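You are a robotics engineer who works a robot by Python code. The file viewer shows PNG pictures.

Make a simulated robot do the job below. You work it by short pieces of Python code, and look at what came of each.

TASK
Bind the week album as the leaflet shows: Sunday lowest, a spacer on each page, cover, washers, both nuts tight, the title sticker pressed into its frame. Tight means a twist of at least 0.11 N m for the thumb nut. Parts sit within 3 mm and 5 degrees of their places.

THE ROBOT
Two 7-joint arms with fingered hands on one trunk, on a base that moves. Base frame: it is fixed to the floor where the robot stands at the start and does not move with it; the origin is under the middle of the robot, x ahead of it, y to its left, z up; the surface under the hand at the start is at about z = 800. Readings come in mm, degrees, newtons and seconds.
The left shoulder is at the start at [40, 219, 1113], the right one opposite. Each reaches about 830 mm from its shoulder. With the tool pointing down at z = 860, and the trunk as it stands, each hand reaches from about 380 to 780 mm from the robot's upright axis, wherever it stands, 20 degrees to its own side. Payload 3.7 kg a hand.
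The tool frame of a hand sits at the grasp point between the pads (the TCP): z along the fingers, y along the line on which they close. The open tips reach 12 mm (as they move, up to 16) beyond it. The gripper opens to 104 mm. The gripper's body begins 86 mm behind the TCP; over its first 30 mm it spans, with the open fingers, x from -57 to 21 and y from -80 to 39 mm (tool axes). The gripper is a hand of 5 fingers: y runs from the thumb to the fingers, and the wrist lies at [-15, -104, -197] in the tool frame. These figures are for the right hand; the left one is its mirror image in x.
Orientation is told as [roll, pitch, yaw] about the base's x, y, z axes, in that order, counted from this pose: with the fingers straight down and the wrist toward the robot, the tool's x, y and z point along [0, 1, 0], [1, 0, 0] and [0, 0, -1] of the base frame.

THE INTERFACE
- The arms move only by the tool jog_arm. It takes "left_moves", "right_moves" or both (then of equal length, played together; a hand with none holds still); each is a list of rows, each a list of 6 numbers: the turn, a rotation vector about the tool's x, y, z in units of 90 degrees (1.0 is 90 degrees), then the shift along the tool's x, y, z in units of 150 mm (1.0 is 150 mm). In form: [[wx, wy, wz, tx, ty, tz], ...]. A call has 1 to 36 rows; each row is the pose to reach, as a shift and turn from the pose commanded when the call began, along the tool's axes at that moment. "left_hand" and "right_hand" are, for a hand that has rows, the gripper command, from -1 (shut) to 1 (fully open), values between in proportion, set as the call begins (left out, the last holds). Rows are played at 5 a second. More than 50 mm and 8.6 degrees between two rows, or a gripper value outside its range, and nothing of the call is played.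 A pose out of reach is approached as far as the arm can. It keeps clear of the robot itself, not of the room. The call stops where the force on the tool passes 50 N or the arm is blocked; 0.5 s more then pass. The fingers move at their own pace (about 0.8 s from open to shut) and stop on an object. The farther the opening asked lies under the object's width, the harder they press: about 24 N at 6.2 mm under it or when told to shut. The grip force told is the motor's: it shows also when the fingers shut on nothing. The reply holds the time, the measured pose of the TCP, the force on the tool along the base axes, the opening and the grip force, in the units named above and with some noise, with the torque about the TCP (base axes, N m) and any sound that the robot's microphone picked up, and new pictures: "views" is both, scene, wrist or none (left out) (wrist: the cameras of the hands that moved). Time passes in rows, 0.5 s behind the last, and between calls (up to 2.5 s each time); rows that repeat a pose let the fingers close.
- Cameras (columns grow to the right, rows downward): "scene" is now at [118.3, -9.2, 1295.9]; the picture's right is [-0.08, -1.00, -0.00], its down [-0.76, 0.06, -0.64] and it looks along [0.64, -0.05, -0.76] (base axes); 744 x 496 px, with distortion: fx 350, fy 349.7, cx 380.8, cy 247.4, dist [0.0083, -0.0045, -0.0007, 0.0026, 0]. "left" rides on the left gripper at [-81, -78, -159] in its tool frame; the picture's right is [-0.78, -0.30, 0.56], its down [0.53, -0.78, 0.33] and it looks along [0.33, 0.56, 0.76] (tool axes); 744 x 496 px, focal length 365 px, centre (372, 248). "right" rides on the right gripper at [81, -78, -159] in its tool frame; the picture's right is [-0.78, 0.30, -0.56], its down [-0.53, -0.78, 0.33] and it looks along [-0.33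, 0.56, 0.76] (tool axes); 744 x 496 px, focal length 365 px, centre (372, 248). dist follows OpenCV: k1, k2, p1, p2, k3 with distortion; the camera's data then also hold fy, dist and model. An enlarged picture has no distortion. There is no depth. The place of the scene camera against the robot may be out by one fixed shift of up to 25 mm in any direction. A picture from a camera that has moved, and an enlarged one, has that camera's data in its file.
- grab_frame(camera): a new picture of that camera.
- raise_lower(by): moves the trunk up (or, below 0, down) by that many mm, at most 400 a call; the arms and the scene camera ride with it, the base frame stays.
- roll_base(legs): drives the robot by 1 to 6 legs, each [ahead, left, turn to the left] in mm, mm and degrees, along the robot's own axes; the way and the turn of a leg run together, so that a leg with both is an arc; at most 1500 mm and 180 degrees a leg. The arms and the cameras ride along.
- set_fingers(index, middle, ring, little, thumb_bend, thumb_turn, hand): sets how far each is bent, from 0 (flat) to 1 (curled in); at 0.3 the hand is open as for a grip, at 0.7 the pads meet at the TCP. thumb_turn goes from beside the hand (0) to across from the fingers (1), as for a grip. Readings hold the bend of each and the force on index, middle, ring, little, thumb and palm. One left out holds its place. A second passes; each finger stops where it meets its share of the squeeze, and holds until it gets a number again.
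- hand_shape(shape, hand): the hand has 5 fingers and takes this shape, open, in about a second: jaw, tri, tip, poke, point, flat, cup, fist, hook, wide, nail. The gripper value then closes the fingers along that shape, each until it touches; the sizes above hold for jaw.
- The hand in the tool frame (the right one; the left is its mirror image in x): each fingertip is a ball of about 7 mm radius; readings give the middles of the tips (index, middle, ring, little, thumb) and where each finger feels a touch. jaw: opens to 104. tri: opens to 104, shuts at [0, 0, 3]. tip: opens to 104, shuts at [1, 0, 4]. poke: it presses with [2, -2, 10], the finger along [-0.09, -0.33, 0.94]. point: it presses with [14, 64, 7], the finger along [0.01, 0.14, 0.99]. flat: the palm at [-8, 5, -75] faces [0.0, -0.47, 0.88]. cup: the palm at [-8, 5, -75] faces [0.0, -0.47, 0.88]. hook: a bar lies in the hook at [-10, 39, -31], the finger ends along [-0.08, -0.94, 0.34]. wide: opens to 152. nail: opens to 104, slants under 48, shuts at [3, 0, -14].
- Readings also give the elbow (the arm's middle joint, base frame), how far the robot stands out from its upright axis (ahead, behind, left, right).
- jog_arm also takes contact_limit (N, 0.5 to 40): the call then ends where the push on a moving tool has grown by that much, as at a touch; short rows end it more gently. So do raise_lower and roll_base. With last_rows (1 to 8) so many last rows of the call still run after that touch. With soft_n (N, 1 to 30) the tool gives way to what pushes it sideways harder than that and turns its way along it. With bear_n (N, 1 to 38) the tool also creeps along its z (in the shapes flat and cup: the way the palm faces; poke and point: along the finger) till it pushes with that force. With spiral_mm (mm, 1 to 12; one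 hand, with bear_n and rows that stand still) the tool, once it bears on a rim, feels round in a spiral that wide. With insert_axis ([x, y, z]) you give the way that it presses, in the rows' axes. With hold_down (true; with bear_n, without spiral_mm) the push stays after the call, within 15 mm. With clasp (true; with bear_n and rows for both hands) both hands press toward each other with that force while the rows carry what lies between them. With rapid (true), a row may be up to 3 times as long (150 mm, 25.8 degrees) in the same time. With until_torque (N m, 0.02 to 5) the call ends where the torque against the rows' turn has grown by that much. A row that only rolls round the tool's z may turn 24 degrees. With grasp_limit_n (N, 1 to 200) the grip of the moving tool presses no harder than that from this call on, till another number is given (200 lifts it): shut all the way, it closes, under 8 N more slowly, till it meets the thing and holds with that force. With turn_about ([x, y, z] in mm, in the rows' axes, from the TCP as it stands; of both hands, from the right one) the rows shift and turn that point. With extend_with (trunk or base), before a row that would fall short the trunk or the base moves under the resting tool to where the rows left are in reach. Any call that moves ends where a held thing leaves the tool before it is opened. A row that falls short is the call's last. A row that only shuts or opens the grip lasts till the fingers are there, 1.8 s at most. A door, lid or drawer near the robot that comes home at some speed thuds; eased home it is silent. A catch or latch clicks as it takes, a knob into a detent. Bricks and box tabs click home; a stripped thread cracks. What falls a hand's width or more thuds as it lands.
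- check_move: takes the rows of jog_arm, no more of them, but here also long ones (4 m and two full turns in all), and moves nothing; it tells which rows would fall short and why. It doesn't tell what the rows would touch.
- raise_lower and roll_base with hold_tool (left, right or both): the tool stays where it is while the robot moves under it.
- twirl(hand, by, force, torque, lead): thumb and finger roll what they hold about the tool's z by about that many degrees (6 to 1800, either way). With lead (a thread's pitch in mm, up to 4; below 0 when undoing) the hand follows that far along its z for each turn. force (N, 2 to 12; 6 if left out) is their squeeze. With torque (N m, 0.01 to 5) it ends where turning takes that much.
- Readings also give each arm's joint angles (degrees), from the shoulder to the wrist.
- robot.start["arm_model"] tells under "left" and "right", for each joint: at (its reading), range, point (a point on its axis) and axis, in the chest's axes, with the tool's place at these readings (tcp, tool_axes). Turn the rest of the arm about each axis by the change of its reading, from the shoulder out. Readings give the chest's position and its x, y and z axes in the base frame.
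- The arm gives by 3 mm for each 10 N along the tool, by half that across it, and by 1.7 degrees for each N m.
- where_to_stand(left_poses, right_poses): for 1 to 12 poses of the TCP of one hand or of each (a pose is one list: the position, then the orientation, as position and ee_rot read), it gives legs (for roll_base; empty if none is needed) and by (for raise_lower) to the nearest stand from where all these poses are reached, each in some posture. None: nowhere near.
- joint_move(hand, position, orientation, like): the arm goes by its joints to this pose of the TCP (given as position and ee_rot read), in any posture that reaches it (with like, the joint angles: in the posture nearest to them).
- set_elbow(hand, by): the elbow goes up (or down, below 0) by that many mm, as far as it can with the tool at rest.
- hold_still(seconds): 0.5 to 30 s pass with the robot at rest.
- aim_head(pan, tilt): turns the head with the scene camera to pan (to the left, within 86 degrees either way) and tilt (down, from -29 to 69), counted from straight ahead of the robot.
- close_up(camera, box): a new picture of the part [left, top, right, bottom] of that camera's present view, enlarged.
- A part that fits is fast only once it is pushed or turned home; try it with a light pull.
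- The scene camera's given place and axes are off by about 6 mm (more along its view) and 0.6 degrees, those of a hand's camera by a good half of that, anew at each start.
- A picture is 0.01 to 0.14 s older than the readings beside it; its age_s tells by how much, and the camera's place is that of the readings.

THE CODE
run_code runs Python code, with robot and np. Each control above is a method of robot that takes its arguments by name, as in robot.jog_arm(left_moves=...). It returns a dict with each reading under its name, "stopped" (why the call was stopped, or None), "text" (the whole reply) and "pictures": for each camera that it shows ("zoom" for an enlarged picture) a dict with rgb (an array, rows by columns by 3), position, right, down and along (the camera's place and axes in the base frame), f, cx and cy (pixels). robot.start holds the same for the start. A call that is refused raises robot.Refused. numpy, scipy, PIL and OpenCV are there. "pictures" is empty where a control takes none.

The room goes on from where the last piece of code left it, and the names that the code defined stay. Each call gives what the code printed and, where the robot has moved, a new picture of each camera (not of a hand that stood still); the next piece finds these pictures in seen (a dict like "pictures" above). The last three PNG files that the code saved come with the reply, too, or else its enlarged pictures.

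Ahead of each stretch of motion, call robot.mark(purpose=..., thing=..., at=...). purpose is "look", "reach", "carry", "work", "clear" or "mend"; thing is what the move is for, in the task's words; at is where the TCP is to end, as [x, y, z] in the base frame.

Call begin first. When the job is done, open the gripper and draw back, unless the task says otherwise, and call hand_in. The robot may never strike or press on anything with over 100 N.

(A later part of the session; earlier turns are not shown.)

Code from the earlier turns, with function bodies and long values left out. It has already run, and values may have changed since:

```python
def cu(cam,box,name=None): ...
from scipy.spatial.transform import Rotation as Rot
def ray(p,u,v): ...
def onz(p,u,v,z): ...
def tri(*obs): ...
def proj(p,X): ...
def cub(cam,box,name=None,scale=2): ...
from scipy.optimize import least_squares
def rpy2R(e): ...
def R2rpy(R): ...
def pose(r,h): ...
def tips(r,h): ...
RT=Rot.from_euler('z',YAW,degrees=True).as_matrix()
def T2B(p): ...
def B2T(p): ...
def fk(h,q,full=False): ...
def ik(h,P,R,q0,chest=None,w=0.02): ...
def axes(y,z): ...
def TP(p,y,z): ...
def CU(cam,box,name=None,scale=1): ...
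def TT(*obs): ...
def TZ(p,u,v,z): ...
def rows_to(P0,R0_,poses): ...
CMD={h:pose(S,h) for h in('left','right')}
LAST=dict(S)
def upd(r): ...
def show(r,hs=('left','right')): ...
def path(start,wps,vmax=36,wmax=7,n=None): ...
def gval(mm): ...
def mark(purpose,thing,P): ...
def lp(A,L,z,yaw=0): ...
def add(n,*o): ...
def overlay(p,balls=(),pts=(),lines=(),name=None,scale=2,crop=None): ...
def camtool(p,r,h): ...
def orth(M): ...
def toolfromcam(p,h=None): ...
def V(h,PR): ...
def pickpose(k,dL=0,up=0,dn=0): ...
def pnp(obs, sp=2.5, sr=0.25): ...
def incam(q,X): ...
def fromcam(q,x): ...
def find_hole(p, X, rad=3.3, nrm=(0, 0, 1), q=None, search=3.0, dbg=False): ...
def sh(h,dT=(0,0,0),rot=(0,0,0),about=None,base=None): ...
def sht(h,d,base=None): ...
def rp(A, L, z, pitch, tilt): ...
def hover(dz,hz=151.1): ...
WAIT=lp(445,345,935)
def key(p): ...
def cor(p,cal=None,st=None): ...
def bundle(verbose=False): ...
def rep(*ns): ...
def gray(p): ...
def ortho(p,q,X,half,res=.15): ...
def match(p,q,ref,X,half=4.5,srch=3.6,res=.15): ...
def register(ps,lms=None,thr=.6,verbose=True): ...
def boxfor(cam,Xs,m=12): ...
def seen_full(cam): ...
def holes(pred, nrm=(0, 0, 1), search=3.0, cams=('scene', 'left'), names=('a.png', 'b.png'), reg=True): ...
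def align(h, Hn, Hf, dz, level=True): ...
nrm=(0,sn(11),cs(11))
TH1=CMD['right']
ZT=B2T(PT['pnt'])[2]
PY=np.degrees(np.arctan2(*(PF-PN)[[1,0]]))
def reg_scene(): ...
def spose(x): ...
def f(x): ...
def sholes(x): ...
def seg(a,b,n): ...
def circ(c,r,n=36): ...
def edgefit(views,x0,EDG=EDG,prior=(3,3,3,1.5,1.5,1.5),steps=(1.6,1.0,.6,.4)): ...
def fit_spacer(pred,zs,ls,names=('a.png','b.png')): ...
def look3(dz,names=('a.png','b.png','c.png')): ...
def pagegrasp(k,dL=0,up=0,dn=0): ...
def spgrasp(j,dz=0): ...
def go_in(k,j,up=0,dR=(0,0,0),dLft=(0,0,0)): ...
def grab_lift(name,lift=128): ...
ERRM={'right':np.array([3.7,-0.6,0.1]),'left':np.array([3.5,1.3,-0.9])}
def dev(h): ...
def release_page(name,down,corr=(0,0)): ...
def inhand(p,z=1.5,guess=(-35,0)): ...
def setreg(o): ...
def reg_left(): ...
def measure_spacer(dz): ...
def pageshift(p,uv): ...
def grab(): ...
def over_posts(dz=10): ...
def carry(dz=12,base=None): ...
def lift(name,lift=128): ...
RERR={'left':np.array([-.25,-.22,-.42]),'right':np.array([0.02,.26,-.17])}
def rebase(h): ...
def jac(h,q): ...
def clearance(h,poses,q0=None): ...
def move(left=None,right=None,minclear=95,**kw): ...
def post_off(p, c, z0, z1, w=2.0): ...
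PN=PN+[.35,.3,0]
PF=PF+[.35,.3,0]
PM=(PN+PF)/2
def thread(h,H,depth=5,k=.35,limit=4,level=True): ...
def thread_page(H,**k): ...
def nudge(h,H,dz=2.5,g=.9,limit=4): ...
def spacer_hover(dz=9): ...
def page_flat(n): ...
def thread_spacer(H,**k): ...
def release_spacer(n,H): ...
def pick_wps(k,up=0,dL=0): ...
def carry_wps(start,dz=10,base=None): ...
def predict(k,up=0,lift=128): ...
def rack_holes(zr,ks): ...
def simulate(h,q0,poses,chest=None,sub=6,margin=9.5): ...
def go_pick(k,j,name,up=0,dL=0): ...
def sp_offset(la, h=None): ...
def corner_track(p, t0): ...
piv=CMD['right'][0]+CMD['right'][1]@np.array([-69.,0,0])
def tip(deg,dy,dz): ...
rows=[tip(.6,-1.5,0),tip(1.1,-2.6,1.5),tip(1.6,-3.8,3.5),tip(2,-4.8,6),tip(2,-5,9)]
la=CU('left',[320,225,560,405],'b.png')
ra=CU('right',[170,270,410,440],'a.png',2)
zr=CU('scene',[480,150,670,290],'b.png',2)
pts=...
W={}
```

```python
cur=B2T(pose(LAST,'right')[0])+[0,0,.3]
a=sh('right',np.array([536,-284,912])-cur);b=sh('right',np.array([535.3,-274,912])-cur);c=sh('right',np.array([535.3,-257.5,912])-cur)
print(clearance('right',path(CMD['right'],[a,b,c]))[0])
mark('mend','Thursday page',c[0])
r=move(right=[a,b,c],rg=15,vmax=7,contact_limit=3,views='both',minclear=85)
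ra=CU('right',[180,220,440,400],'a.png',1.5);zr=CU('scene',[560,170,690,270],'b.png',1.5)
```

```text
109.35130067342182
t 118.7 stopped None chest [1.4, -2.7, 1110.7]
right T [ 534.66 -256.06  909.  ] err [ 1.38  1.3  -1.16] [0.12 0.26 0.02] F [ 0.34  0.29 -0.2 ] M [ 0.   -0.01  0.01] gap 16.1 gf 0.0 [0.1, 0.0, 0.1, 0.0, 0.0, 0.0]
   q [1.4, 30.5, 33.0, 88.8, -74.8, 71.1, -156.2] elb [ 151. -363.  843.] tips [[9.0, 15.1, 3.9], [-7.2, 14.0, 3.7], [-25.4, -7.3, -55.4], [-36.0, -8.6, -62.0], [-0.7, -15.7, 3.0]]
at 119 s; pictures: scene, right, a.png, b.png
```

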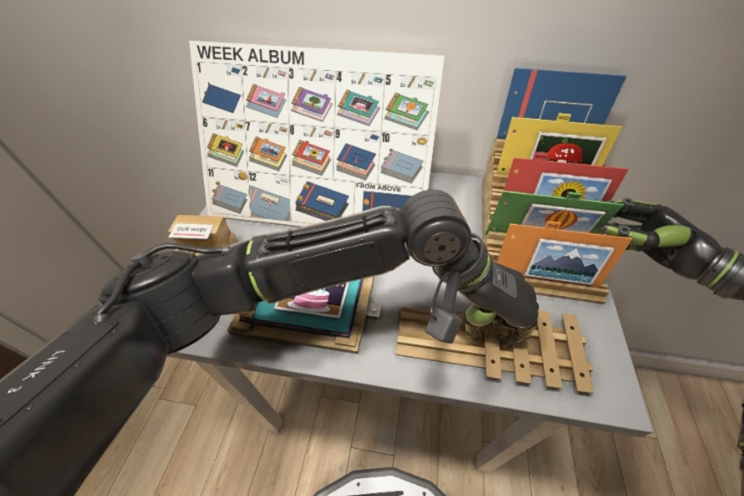

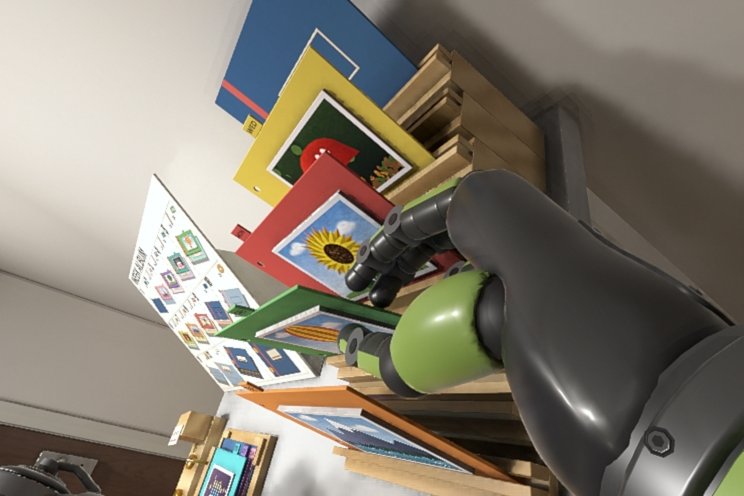

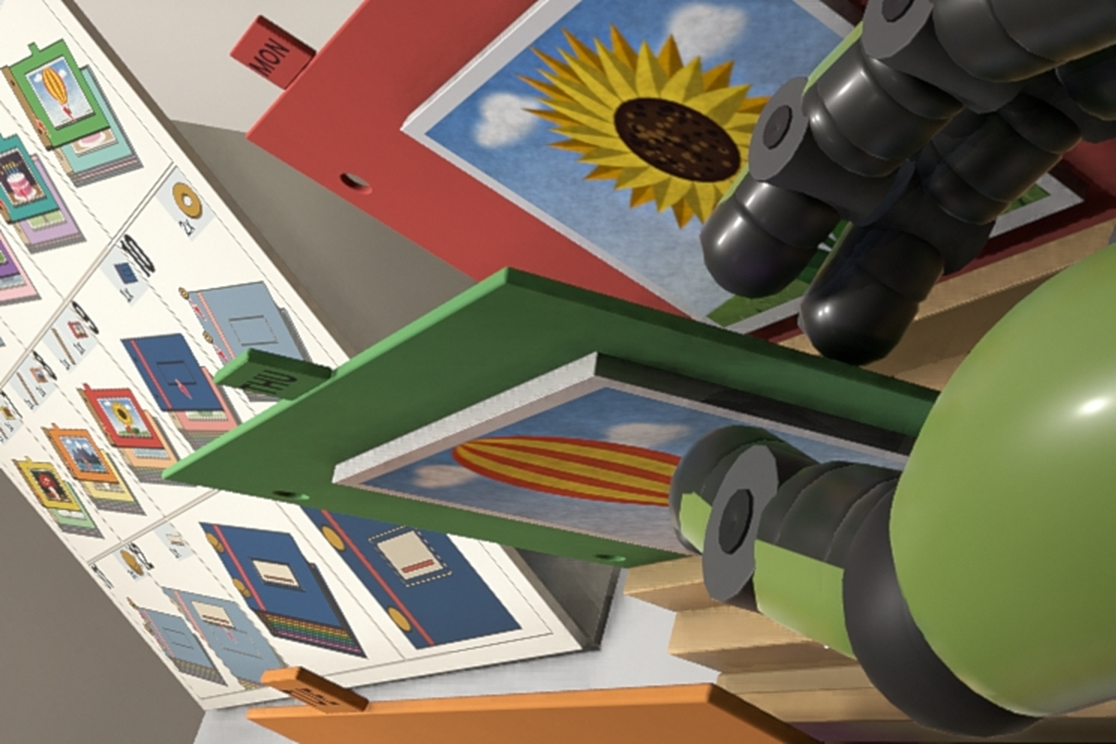

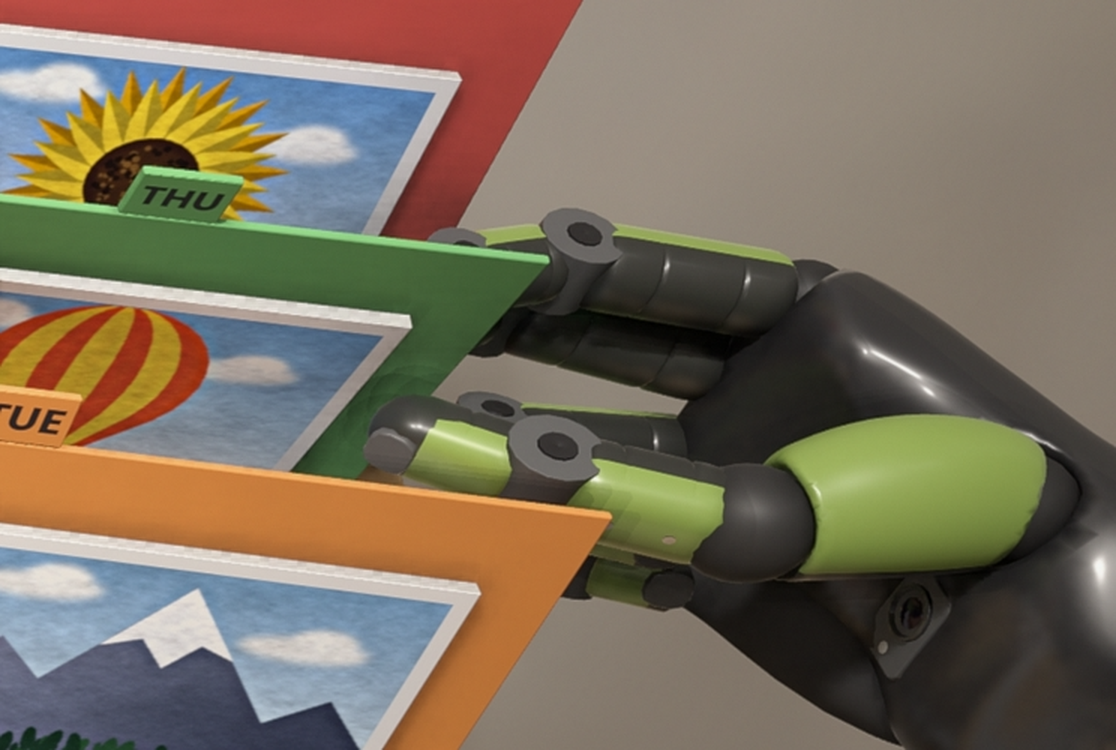

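```python
r=move(right=[sh('right',(4,-.4,0)),sh('right',(8.5,-.8,0))],raw=True,rg=9,contact_limit=4,minclear=85)
ok=grab();print(ok)
ra=CU('right',[180,220,440,400],'a.png',1.5)
```

```text
t 120.1 stopped stopped in row 2 (right hand): the force on the tool changed by as much as was asked; the commanded pose now lies on the row's line, as far along as the tool got chest [0.9, -2.8, 1111.1]
right T [ 543.83 -258.66  911.  ] err [0. 0. 0.] [0. 0. 0.] F [-1.56 -2.03  0.  ] M [-0.01  0.01 -0.13] gap 9.9 gf 15.1 [2.4, 10.1, 0.0, 0.1, 8.7, 0.0]
   q [3.1, 31.1, 32.1, 87.1, -75.1, 70.8, -156.5] elb [ 162. -363.  847.] tips [[8.0, 7.5, 1.9], [-9.1, 7.4, 1.7], [-24.7, -7.1, -63.0], [-35.8, -7.0, -67.7], [1.0, -4.5, 0.0]]
  >> right_touch: [[8.0, 1.8, 2.0], [-9.8, 2.2, 1.8], -, -, [0.4, 0.6, 0.2]]
STOP: stopped in row 2 (right hand): the force on the tool changed by as much as was asked; the commanded pose now lies on the row's line, as far along as the tool got
t 121.8 stopped None chest [1.4, -2.7, 1111.1]
left T [ 361.35 -104.18  821.7 ] err [ 1.56  1.65 -0.3 ] [-0.25 -0.22 -0.52] F [ 0.02 -0.1   0.  ] M [ 0.02 -0.01  0.  ] gap 19.4 gf 7.4 [6.7, 0.1, 0.0, 0.0, 6.7, 0.0]
   q [63.6, 0.3, -78.5, 91.0, 75.7, -65.1, -20.3] elb [271. 271. 973.] tips [[-0.7, 16.6, 4.3], [7.5, -3.0, -55.2], [24.5, -7.4, -63.4], [36.3, -6.0, -68.7], [-0.5, -14.4, 2.3]]
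right T [ 544.39 -258.01  910.9 ] err [4.26 0.05 0.  ] [0.12 0.16 0.02] F [-0.12  0.07  0.2 ] M [-0.01  0.01 -0.06] gap 6.9 gf 16.0 [3.7, 8.9, 0.1, 0.1, 10.7, 0.0]
   q [3.2, 31.1, 32.0, 87.1, -75.1, 70.8, -156.5] elb [ 163. -363.  846.] tips [[8.0, 7.5, 1.9], [-7.8, 7.9, 2.2], [-25.0, -5.4, -64.8], [-37.6, -6.8, -69.4], [1.0, -4.7, 0.7]]
  >> left_touch: [[-1.0, 11.2, 3.0], -, -, -, [0.1, -8.2, 2.8]]
  >> right_touch: [[7.7, 2.0, 1.9], [-7.4, 3.3, 1.2], -, -, [1.4, -0.3, 1.2]]
False
at 122 s; pictures: scene, right, left, a.png
```

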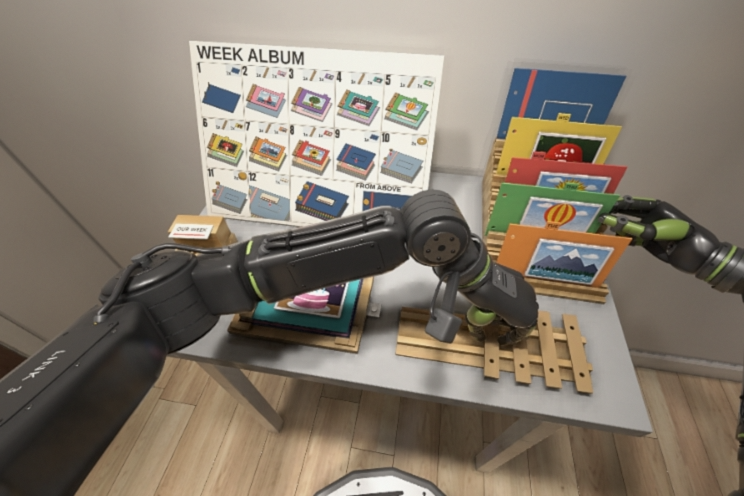

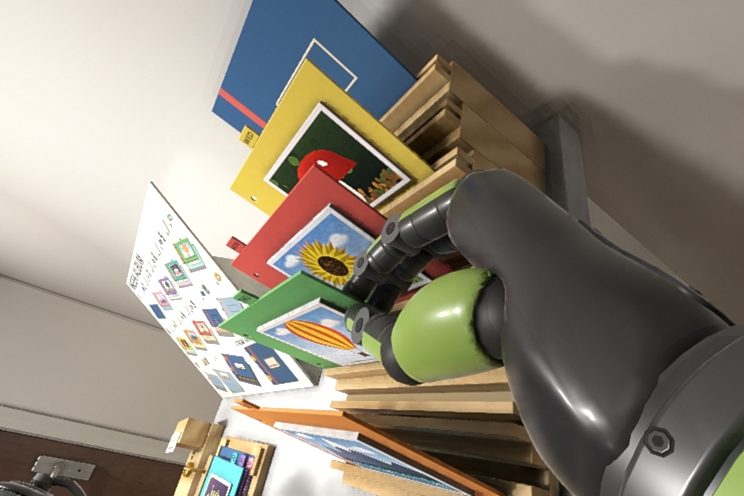

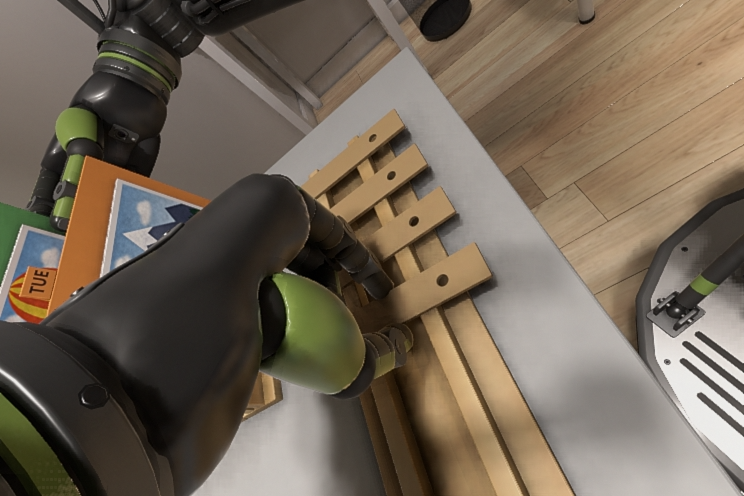

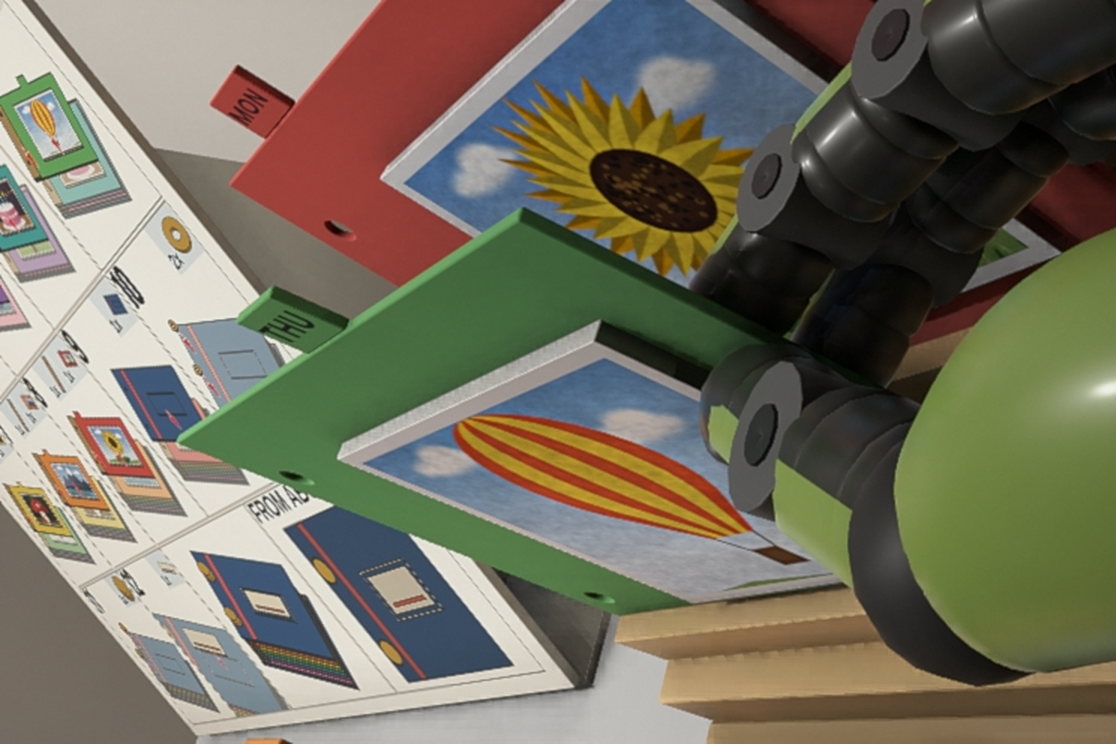

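```python
def plan_carry(base,dz=10):
    wr=carry_wps(CMD['right'],dz,base);pp=path(CMD['right'],wr);pp+=path(pp[-1],[sh('right',(0,0,-34),base=pp[-1])])
    q=np.array(LAST['right_joint angles'],float);z0=B2T(LAST['right_elbow'])[2];by=0
    while True:
        c,Q,E=clearance('right',pp,q);print('elbow +%d'%by,'q7',q[6].round(),'clear',round(c),E[-1].round())
        if c>=104 or by>=150 or q[6]<-160: return by,c
        by+=25
        for _ in range(400):
            p,R,J,pts=jac('right',q);n=np.linalg.svd(J)[2][-1];dzz=(jac('right',q+.1*n)[3][3]-pts[3])[2]
            q=q+.4*n*np.sign(dzz)
            if (np.array(LAST['chest position'])+np.array(LAST['chest axes']).T@pts[3])[2]>=z0+by: break
r=lift('Thursday page',112);print(r['stopped'],r['right_finger forces'],r['left_finger forces'],r['right_joint angles'],B2T(r['right_elbow']))
B4=sh('right',(-15,0,0),base=TH1)
print(plan_carry(sh('right',(16,0,0),base=TH1)))
ra=CU('right',[180,220,440,400],'a.png',1.5);zr=CU('scene',[490,80,720,250],'b.png',1.5)
```

```text
None [6.2, 5.8, 0.0, 0.1, 11.8, 0.0] [6.5, 0.0, 0.0, 0.0, 6.5, 0.0] [9.3, 40.8, 30.5, 94.4, -75.4, 68.7, -138.8] [ 193.83 -401.62  882.8 ]
elbow +0 q7 -139.0 clear 78 [ 280. -315.  881.]
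elbow +25 q7 -142.0 clear 193 [ 379. -301. 1208.]
(25, np.float64(193.48838715421837))
at 124 s; pictures: scene, right, left, a.png, b.png
```

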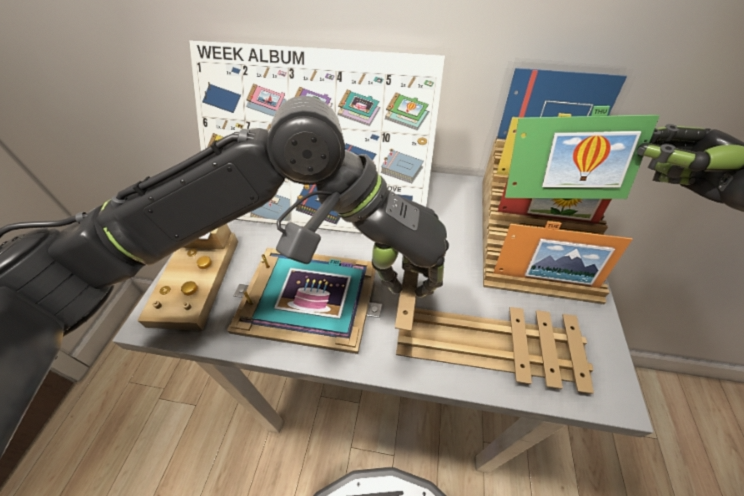

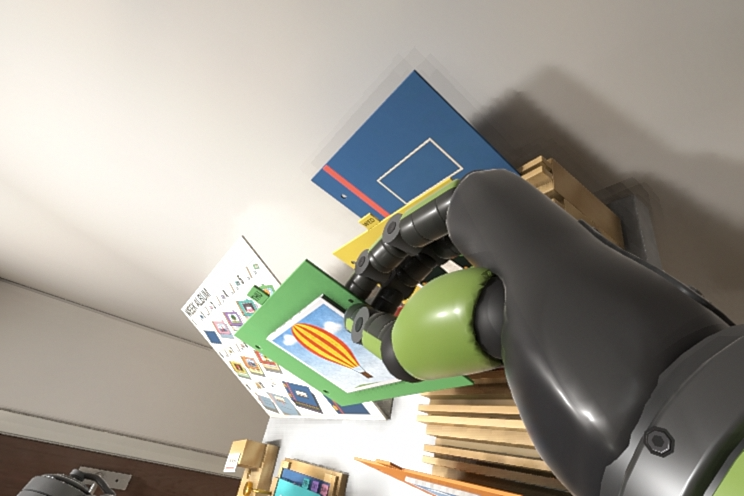

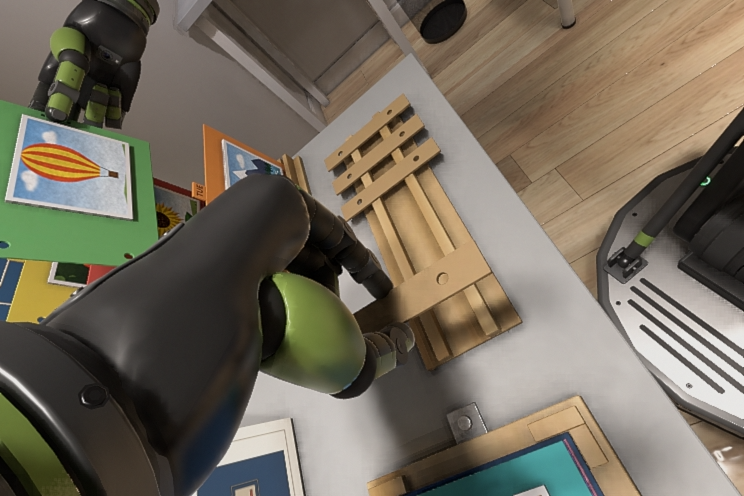

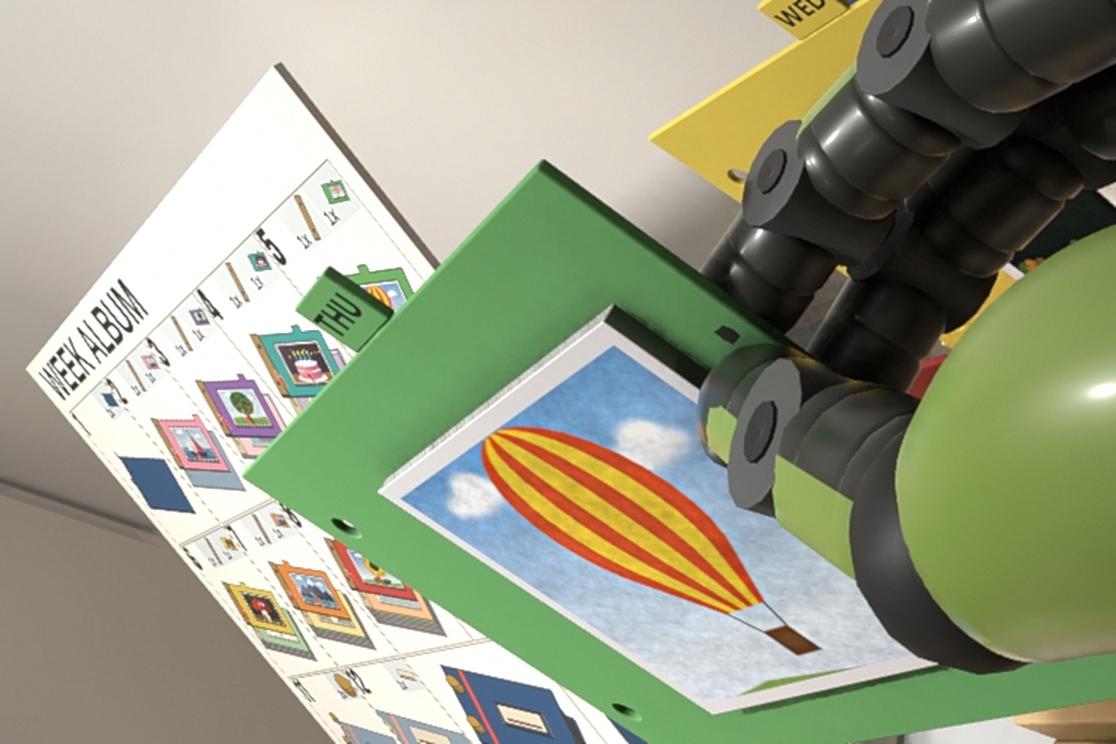

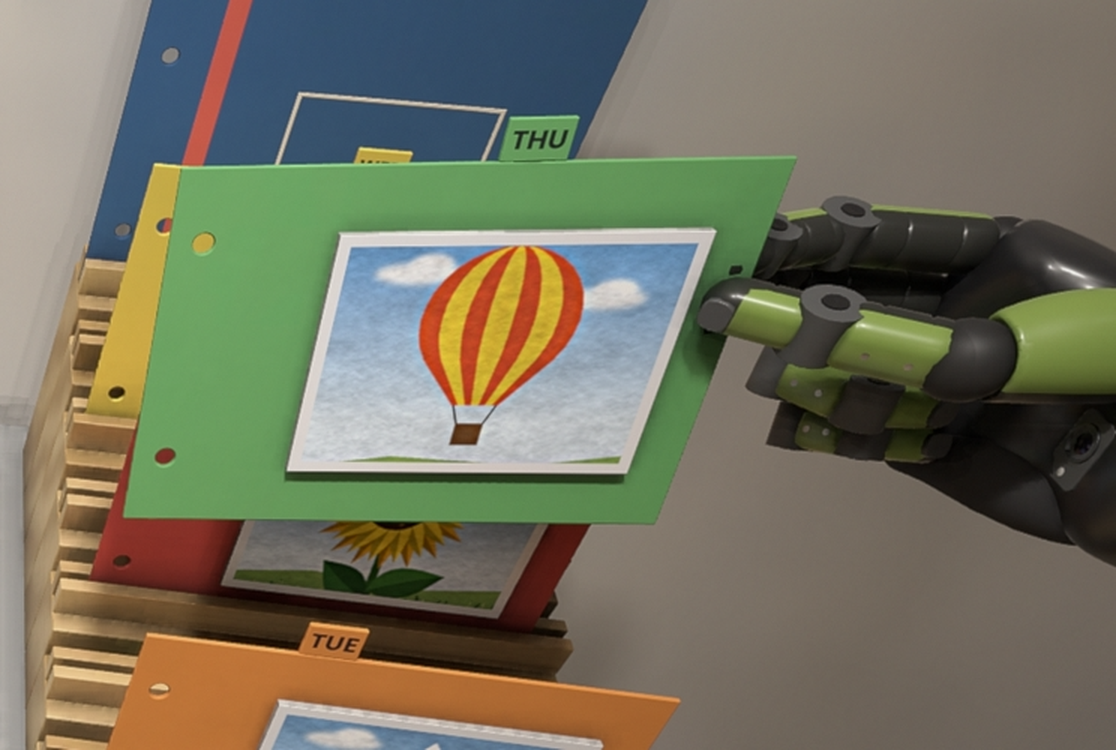

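```python
PGM=dict(TR=(57.5,-155.2,0),TL=(57.5,10,0),hf=(35,0,0),hn=(-35,0,0),phTR=(37.75,-139.6,2.8),phTL=(37.75,-37.8,2.8),phBL=(-37.75,-37.8,2.8),BL=(-57.5,10,0),BR=(-57.5,-155.2,0))
def page_pose(obs,model=PGM):
    P_,R_=pose(LAST,'right');Rp0=R_@np.array([[1,0,0],[0,0,1],[0,-1,0]]).T;c0=P_+R_@np.array([0,0,151.])
    def f(x):
        R=Rp0@Rot.from_rotvec(np.radians(x[3:6])).as_matrix();c=c0+x[:3]
        return np.concatenate([proj(cor(p),c+R@model[n]+(x[6:9] if p['cam']=='right' else 0))-[u,v] for p,n,u,v in obs]+[x[6:9]/1.0])
    s=least_squares(f,np.zeros(9),loss='soft_l1');print('res',np.abs(s.fun[:-3]).max().round(1),s.x)
    R=Rp0@Rot.from_rotvec(np.radians(s.x[3:6])).as_matrix();c=c0+s.x[:3]
    return R_.T@(c-P_),R_.T@R
def base_for(inh,tilt=10.5,dz=-4.4):
    Rp=RT@Rot.from_euler('z',PY,degrees=True).as_matrix()@Rot.from_euler('x',-tilt,degrees=True).as_matrix()
    R=Rp@inh[1].T;P_=T2B(PM+[0,0,dz])-R@inh[0]
    return (P_-T2B(ERRM['right']),Rot.from_rotvec(np.radians(T2B(RERR['right']))).inv().as_matrix()@R)
o=[(zr,n,u/1.5,v/1.5) for n,u,v in(('TR',797,157),('TL',181,168),('hf',203,243),('hn',165,457),('BL',124,517),('BR',654,524),('phTR',715,231),('phTL',340,235),('phBL',287,471))]
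o+=[(ra,n,u/1.5,v/1.5) for n,u,v in(('TR',539,163),('TL',244,474),('hf',347,528),('hn',627,712),('phTR',604,319),('phTL',379,491),('phBL',712,714))]
inh=page_pose(o);B4=base_for(inh)
print(inh[0],B2T(B4[0]),B2T(TH1[0]),B2T(np.degrees(Rot.from_matrix(B4[1]@TH1[1].T).as_rotvec())))
def raise_q(q,by,h='right'):
    q=np.array(q,float);z0=jac(h,q)[3][3][2]
    for _ in range(600):
        p,R,J,pts=jac(h,q)
        if pts[3][2]>=z0+by: break
        n=np.linalg.svd(J)[2][-1];q=q+.3*n*np.sign((jac(h,q+.1*n)[3][3]-pts[3])[2])
    return q
def try_carry(base,bys=(0,25,50,75,100)):
    wr=carry_wps(CMD['right'],10,base);pp=path(CMD['right'],wr);pp+=path(pp[-1],[sh('right',(0,0,-34),base=pp[-1])])
    for by in bys:
        q=raise_q(LAST['right_joint angles'],by);c,Q,E=clearance('right',pp,q);print(by,q.round(),'clear',round(c),Q[-1].round(),E[-1].round(),'maxstep',np.abs(np.diff(Q,axis=0)).max().round())
try_carry(B4)
```

```text
res 2.6 [-12.     2.49 -26.82   2.12   8.37   5.2    0.1    0.23  -0.72]
[-28.04  -9.13 150.52] [401.07 107.3  885.43] [386.05 109.15 882.63] [-2.78 -8.7  -1.85]
0 [   9.   41.   30.   94.  -75.   69. -139.] clear 79 [  31.   32.  -45.  126. -131.   76.  -12.] [ 280. -316.  881.] maxstep 11.0
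25 [   4.   48.   26.   94.  -66.   60. -142.] clear 193 [ -66.  147.   42.  126.   24.  -22. -115.] [ 378. -300. 1209.] maxstep 67.0
50 [  -1.   55.   22.   94.  -57.   53. -146.] clear 223 [ -66.  147.   42.  126. -155.   22.   64.] [ 378. -300. 1209.] maxstep 55.0
75 [  -5.   60.   20.   94.  -49.   48. -151.] clear 245 [ -66.  147.   42.  126. -155.   22.   64.] [ 378. -300. 1209.] maxstep 37.0
100 [  -9.   66.   18.   94.  -39.   44. -157.] clear 262 [ -66.  147.   42.  126. -155.   22.   64.] [ 378. -300. 1209.] maxstep 31.0
at 124 s; pictures: none, as the robot has not moved
```

```python
def carry2(base,dz=11,name='page'):
    A,L,z=B2T(CMD['right'][0]);cl=B2T(CMD['left'][0])
    mid=sh('right',(18,-95,112),base=base)
    wr=[rp(A-.45*(A-400),-200,max(z-5,1015),42,2),mid]
    wl=[lp(385,max(cl[1]+110,.5*cl[1]+125),945),lp(425,290,945),WAIT]
    n=max(len(path(CMD['left'],wl)),len(path(CMD['right'],wr)));a=path(CMD['left'],wl,n=n);b=path(CMD['right'],wr,n=n)
    gap=[max(B2T(x[0])[1]-45-B2T(y[0]+y[1][:,2]*166)[1],B2T(y[0]-75*y[1][:,0])[0]-B2T(x[0])[0]-65) for x,y in zip(a,b)];print('gap',np.round(gap));assert min(gap)>20
    c,Q,E=clearance('right',b);print('clear',round(c),Q[-1].round(),E[-1].round());assert np.abs(np.diff(Q,axis=0)).max()<20
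    t=robot.check_move(left_moves=rows_to(*CMD['left'],a),right_moves=rows_to(*CMD['right'],b))['text'];print(t.split('\n')[0]);assert 'every row' in t
    mark('carry',name,base[0])
    r=move(left=wl,right=wr,quiet=True);print(r['stopped'],r['right_joint angles'],B2T(r['right_elbow']));assert not r['stopped']
    end=sh('right',(0,0,dz+4.4),base=base);w2=[sh('right',(3,-25,dz+35),base=base),end];pp=path(CMD['right'],w2);pp+=path(end,[sh('right',(0,0,-34),base=end)])
    for by in range(0,140,15):
        c,Q,E=clearance('right',pp,raise_q(LAST['right_joint angles'],by))
        if c>=112: break
    print('elbow by',by,'clear',round(c),Q[-1].round(),E[-1].round())
    if by: r=upd(robot.set_elbow(hand='right',by=by))
    r=move(right=w2,vmax=28,views='both');assert not r['stopped']
    H,P=holes([PN+[0,0,dz],PF+[0,0,dz]],nrm,search=8)
    print(H-[PN,PF],dev('right'));return H
H=carry2(B4,name='Thursday page')
```

```text
gap [102.  95. 113. 128. 140. 150. 155. 155. 150. 145. 139. 133. 129. 126.]
clear 153 [  44.   47.  -28.  132. -101.   85.  -11.] [ 308. -384.  964.]
every row is in reach
None [44.8, 47.4, -27.9, 131.6, -99.9, 85.4, -12.1] [ 308.88 -387.16  965.7 ]
elbow by 30 clear 116 [  39.   37.  -54.  125. -129.   69.   -7.] [ 302. -335.  916.]
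t 130.4 stopped None chest [1.3, 0.2, 1111.3]
right T [401.92 108.17 901.4 ] err [0.85 0.86 0.57] [ 0.1  -0.08  0.35] F [ 0.6  -0.37  0.4 ] M [-0.01  0.02  0.01] gap 4.2 gf 15.8 [6.9, 5.9, 0.1, 0.0, 12.7, 0.0]
   q [43.5, 36.5, -52.6, 127.7, -124.9, 73.5, -4.1] elb [ 316. -329.  926.] tips [[8.4, 7.2, 3.0], [-10.1, 5.7, 1.9], [-25.1, -3.5, -65.4], [-37.6, -6.8, -69.4], [0.0, -6.1, 2.3]]
  >> left_touch: [[-0.3, 11.8, 2.9], -, -, -, [-0.6, -9.0, 3.9]]
  >> right_touch: [[7.8, 2.4, 3.6], [-9.5, 0.3, 1.9], -, -, [0.0, -0.2, 2.5]]
scene reg [ 0.01  0.06  0.   -0.01  0.   -0.  ] {'c1': 0.8, 'c2': 0.1, 'c3': 0.1, 'jNL': 0.1}
left reg [ 0.44 -0.79  0.5  -0.14 -0.07  0.06] {'screwL': 0.0, 'plNL': 0.1, 'plFL': 0.1, 'c1': 5.6, 'c2': 0.1, 'c3': 0.3, 'jNL': 0.6, 'pegR': 0.5, 'nn': 0.1, 'nf': 0.1, 'stNR': 0.1}
hole [354.15 263.7  875.49] [3.37 3.37]
hole [419.9  258.28 870.97] [0.11 0.11]
[[-1.54  6.55 13.02]
 [-5.81  1.53  8.5 ]] [-2.85  1.46  0.47]
at 130 s; pictures: scene, right, left, a.png, b.png
```

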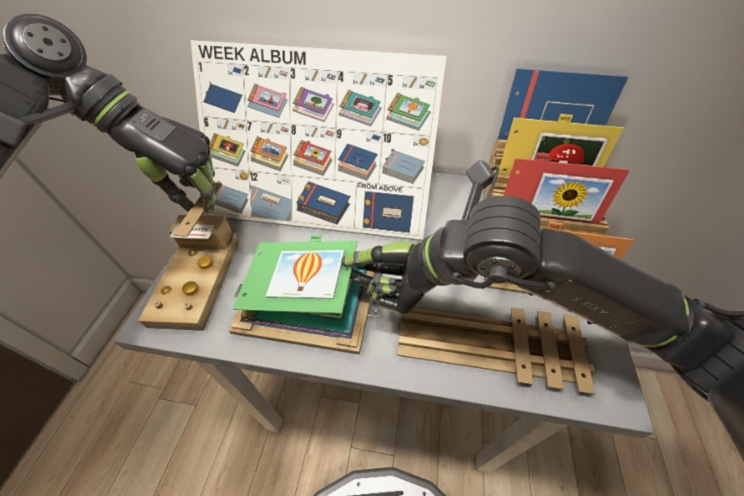

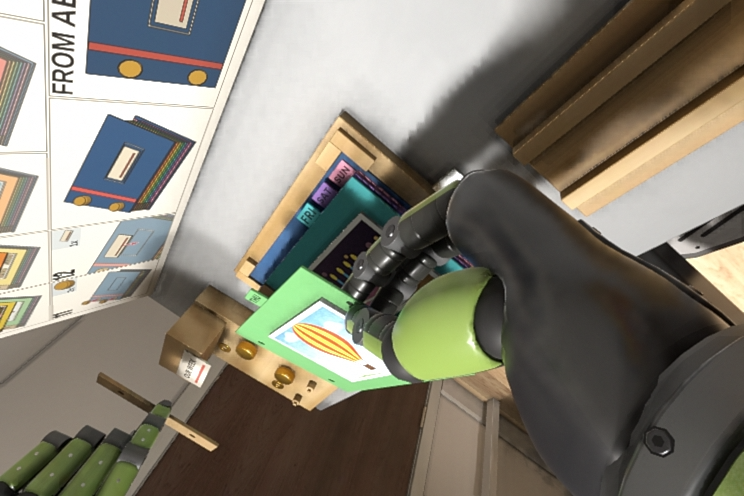

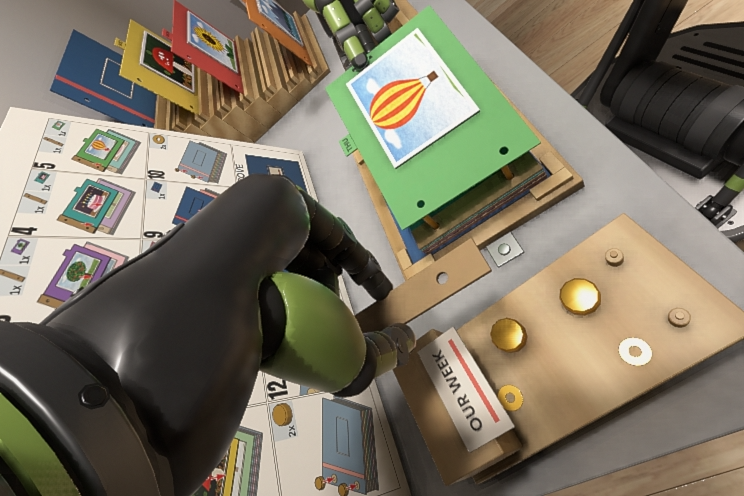

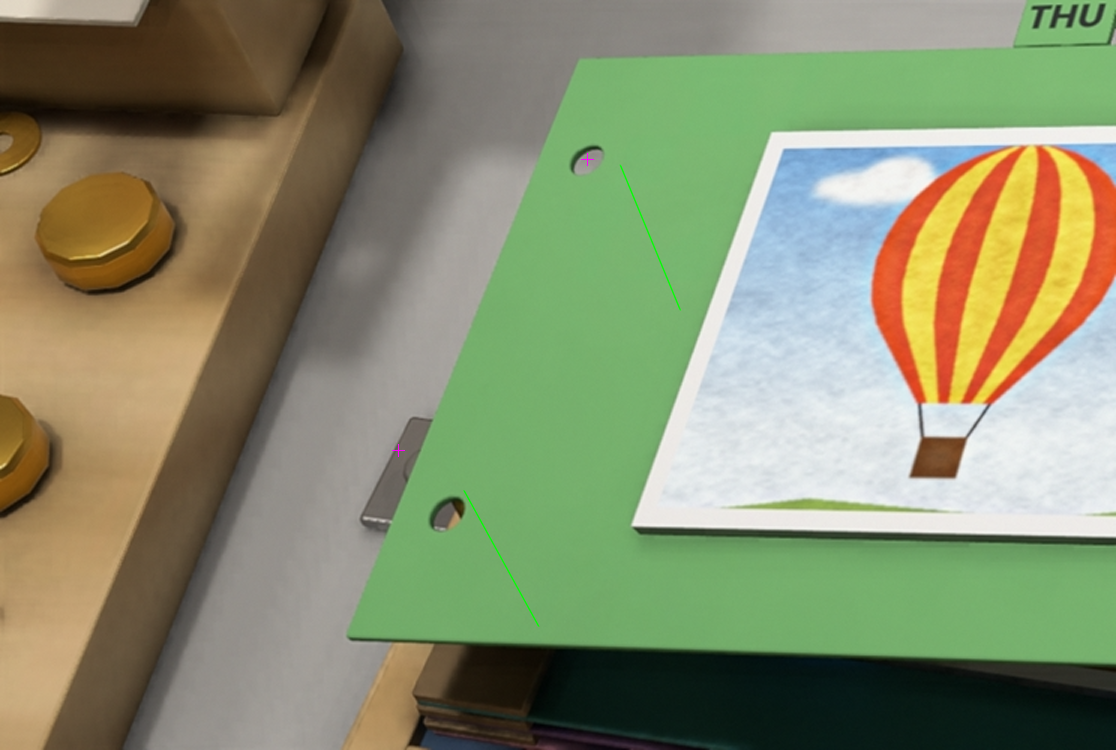

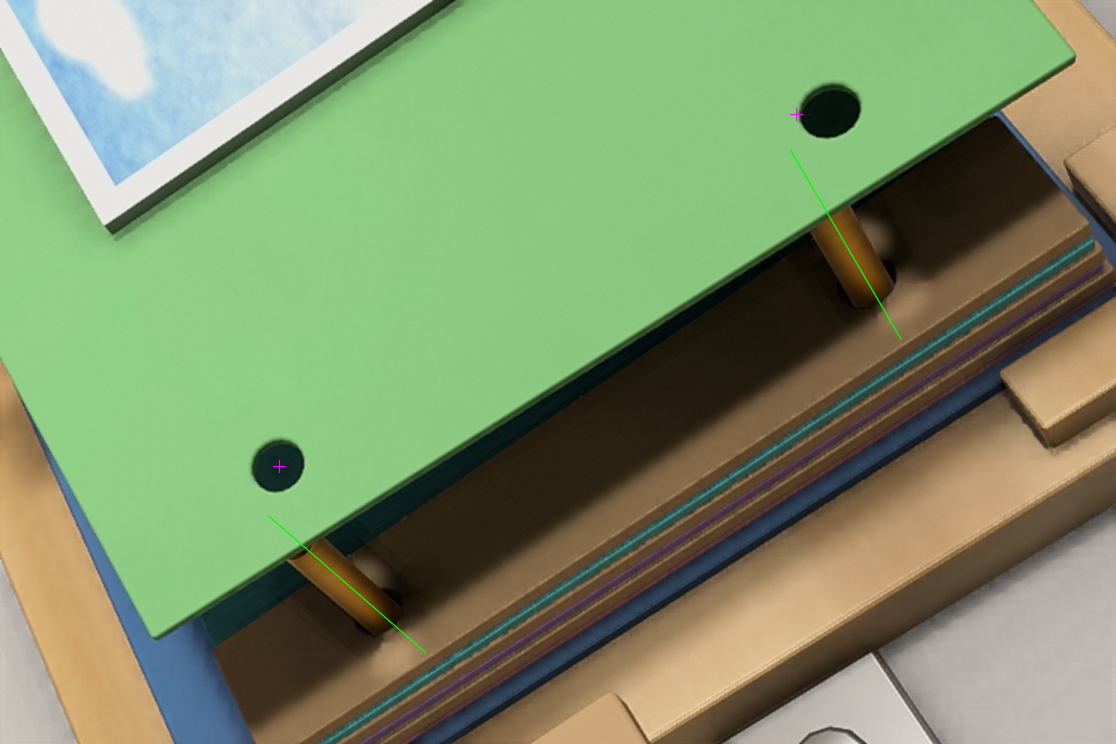

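```python
H,P=holes([PN+[-5.5,1.5,3],PF+[-5.8,1.5,8.5]],nrm,search=4);print(H-[PN,PF],dev('right'))
```

```text
scene reg [ 0.01  0.07 -0.01 -0.01  0.   -0.  ] {'c1': 0.7, 'c2': 0.1, 'c3': 0.1, 'jNL': 0.1}
left reg [ 0.53 -0.76  0.5  -0.14 -0.08  0.05] {'screwL': 0.0, 'plNL': 0.1, 'plFL': 0.0, 'c2': 0.2, 'c3': 0.2, 'jNL': 0.8, 'pegR': 0.4, 'nn': 0.1, 'nf': 0.2, 'stNR': 0.1}
hole [350.15 257.17 863.92] [0.12 0.12]
hole [419.92 258.27 870.93] [0.12 0.12]
[[-5.53  0.02  1.45]
 [-5.79  1.52  8.47]] [-2.85  1.46  0.47]
at 130 s; pictures: a.png, b.png
```

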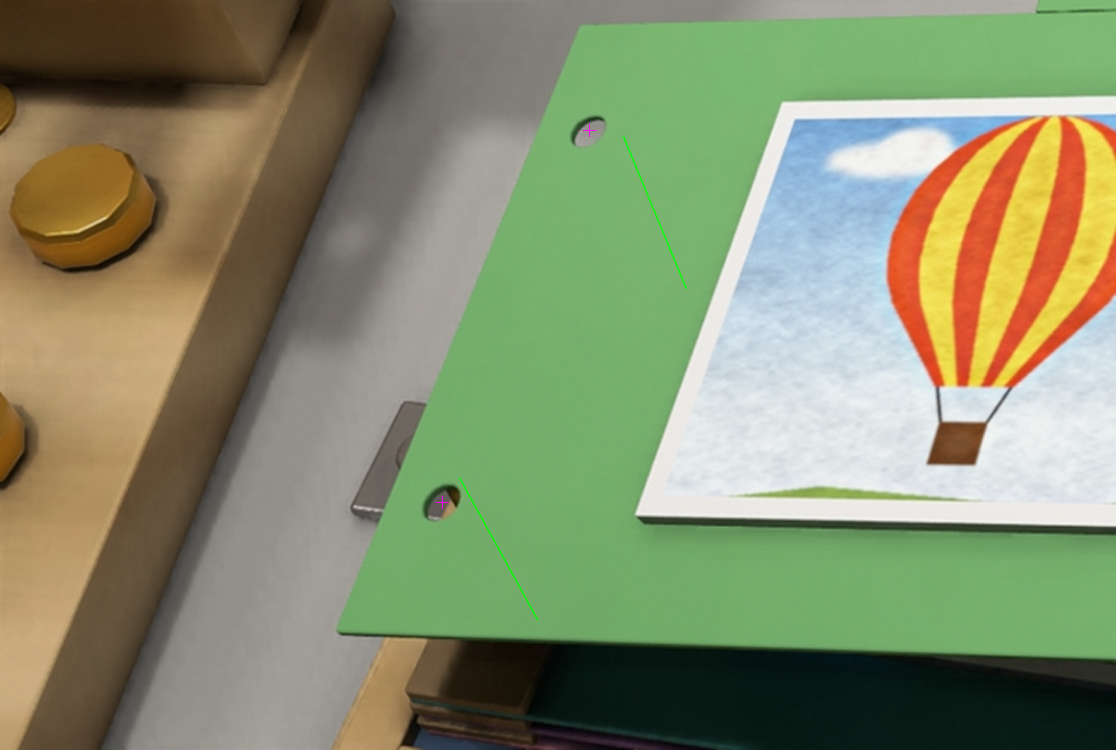

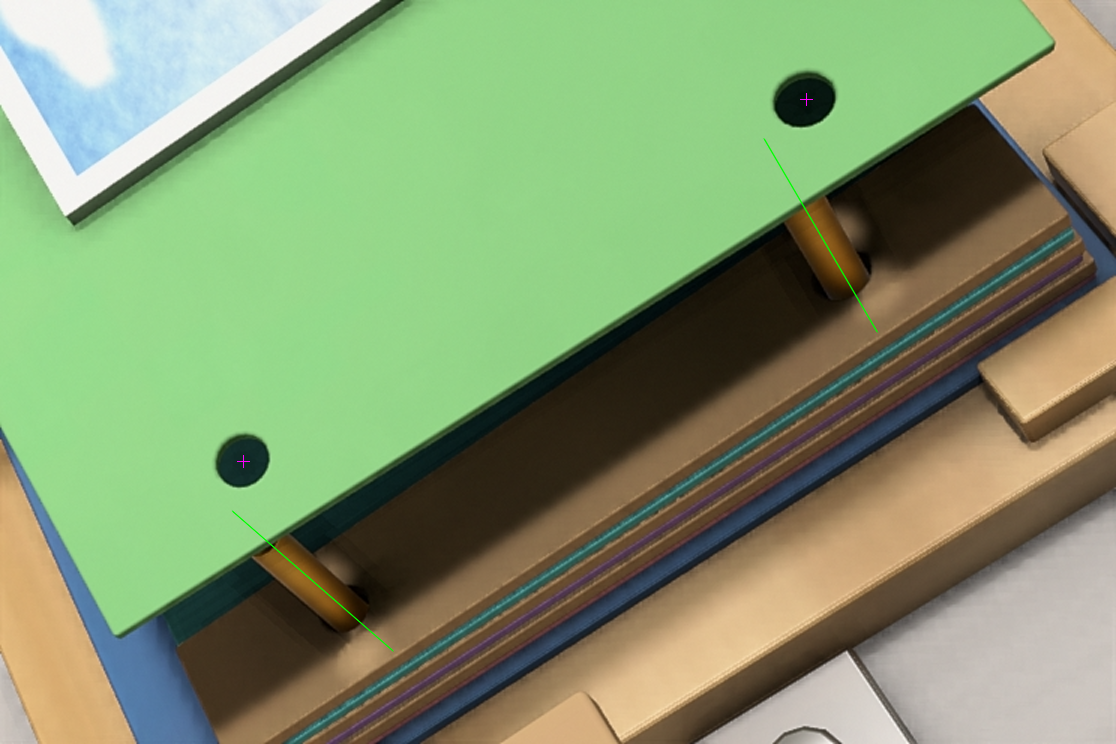

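```python
t=align('right',H[0],H[1],6.5);t=sh('right',rot=(1.5,0,0),about=T2B(PM+[0,0,6.5]-ERRM['right']),base=t)
r=move(right=[sh('right',(0,0,3),base=align('right',H[0],H[1],H[:,2].mean()-ZT)),t],vmax=5,wmax=2,quiet=True)
H,P=holes([PN+[0,0,6.5],PF+[0,0,6.5]],nrm,search=5)
print(H-[PN,PF],dev('right'),B2T(r['right_elbow']),B2T(r['right_position']))
```

```text
shift [ 5.66 -0.77  1.54] yaw -1.23 pitch 5.72 len 70.13
shift [ 5.66 -0.77  0.  ] yaw -1.23 pitch 5.72 len 70.13
scene reg [ 0.    0.07  0.01 -0.01  0.   -0.  ] {'c1': 1.6, 'c2': 0.1, 'c3': 0.1, 'jNL': 0.2}
left reg [ 0.49 -1.02  0.59 -0.16 -0.07  0.07] {'screwL': 0.1, 'plNL': 0.1, 'plFL': 0.1, 'c1': 0.0, 'c2': 0.5, 'c3': 0.2, 'jNL': 0.5, 'pegR': 0.4, 'nn': 0.2, 'nf': 0.3, 'stNR': 0.2}
hole [356.35 256.02 861.43] [0.16 0.16]
hole [426.43 256.24 864.55] [0.2 0.2]
[[ 0.67 -1.13 -1.04]
 [ 0.72 -0.51  2.08]] [-1.36  1.1   0.68] [ 313.   -330.99  925.5 ] [409.18 105.82 897.1 ]
at 132 s; pictures: scene, right, a.png, b.png
```

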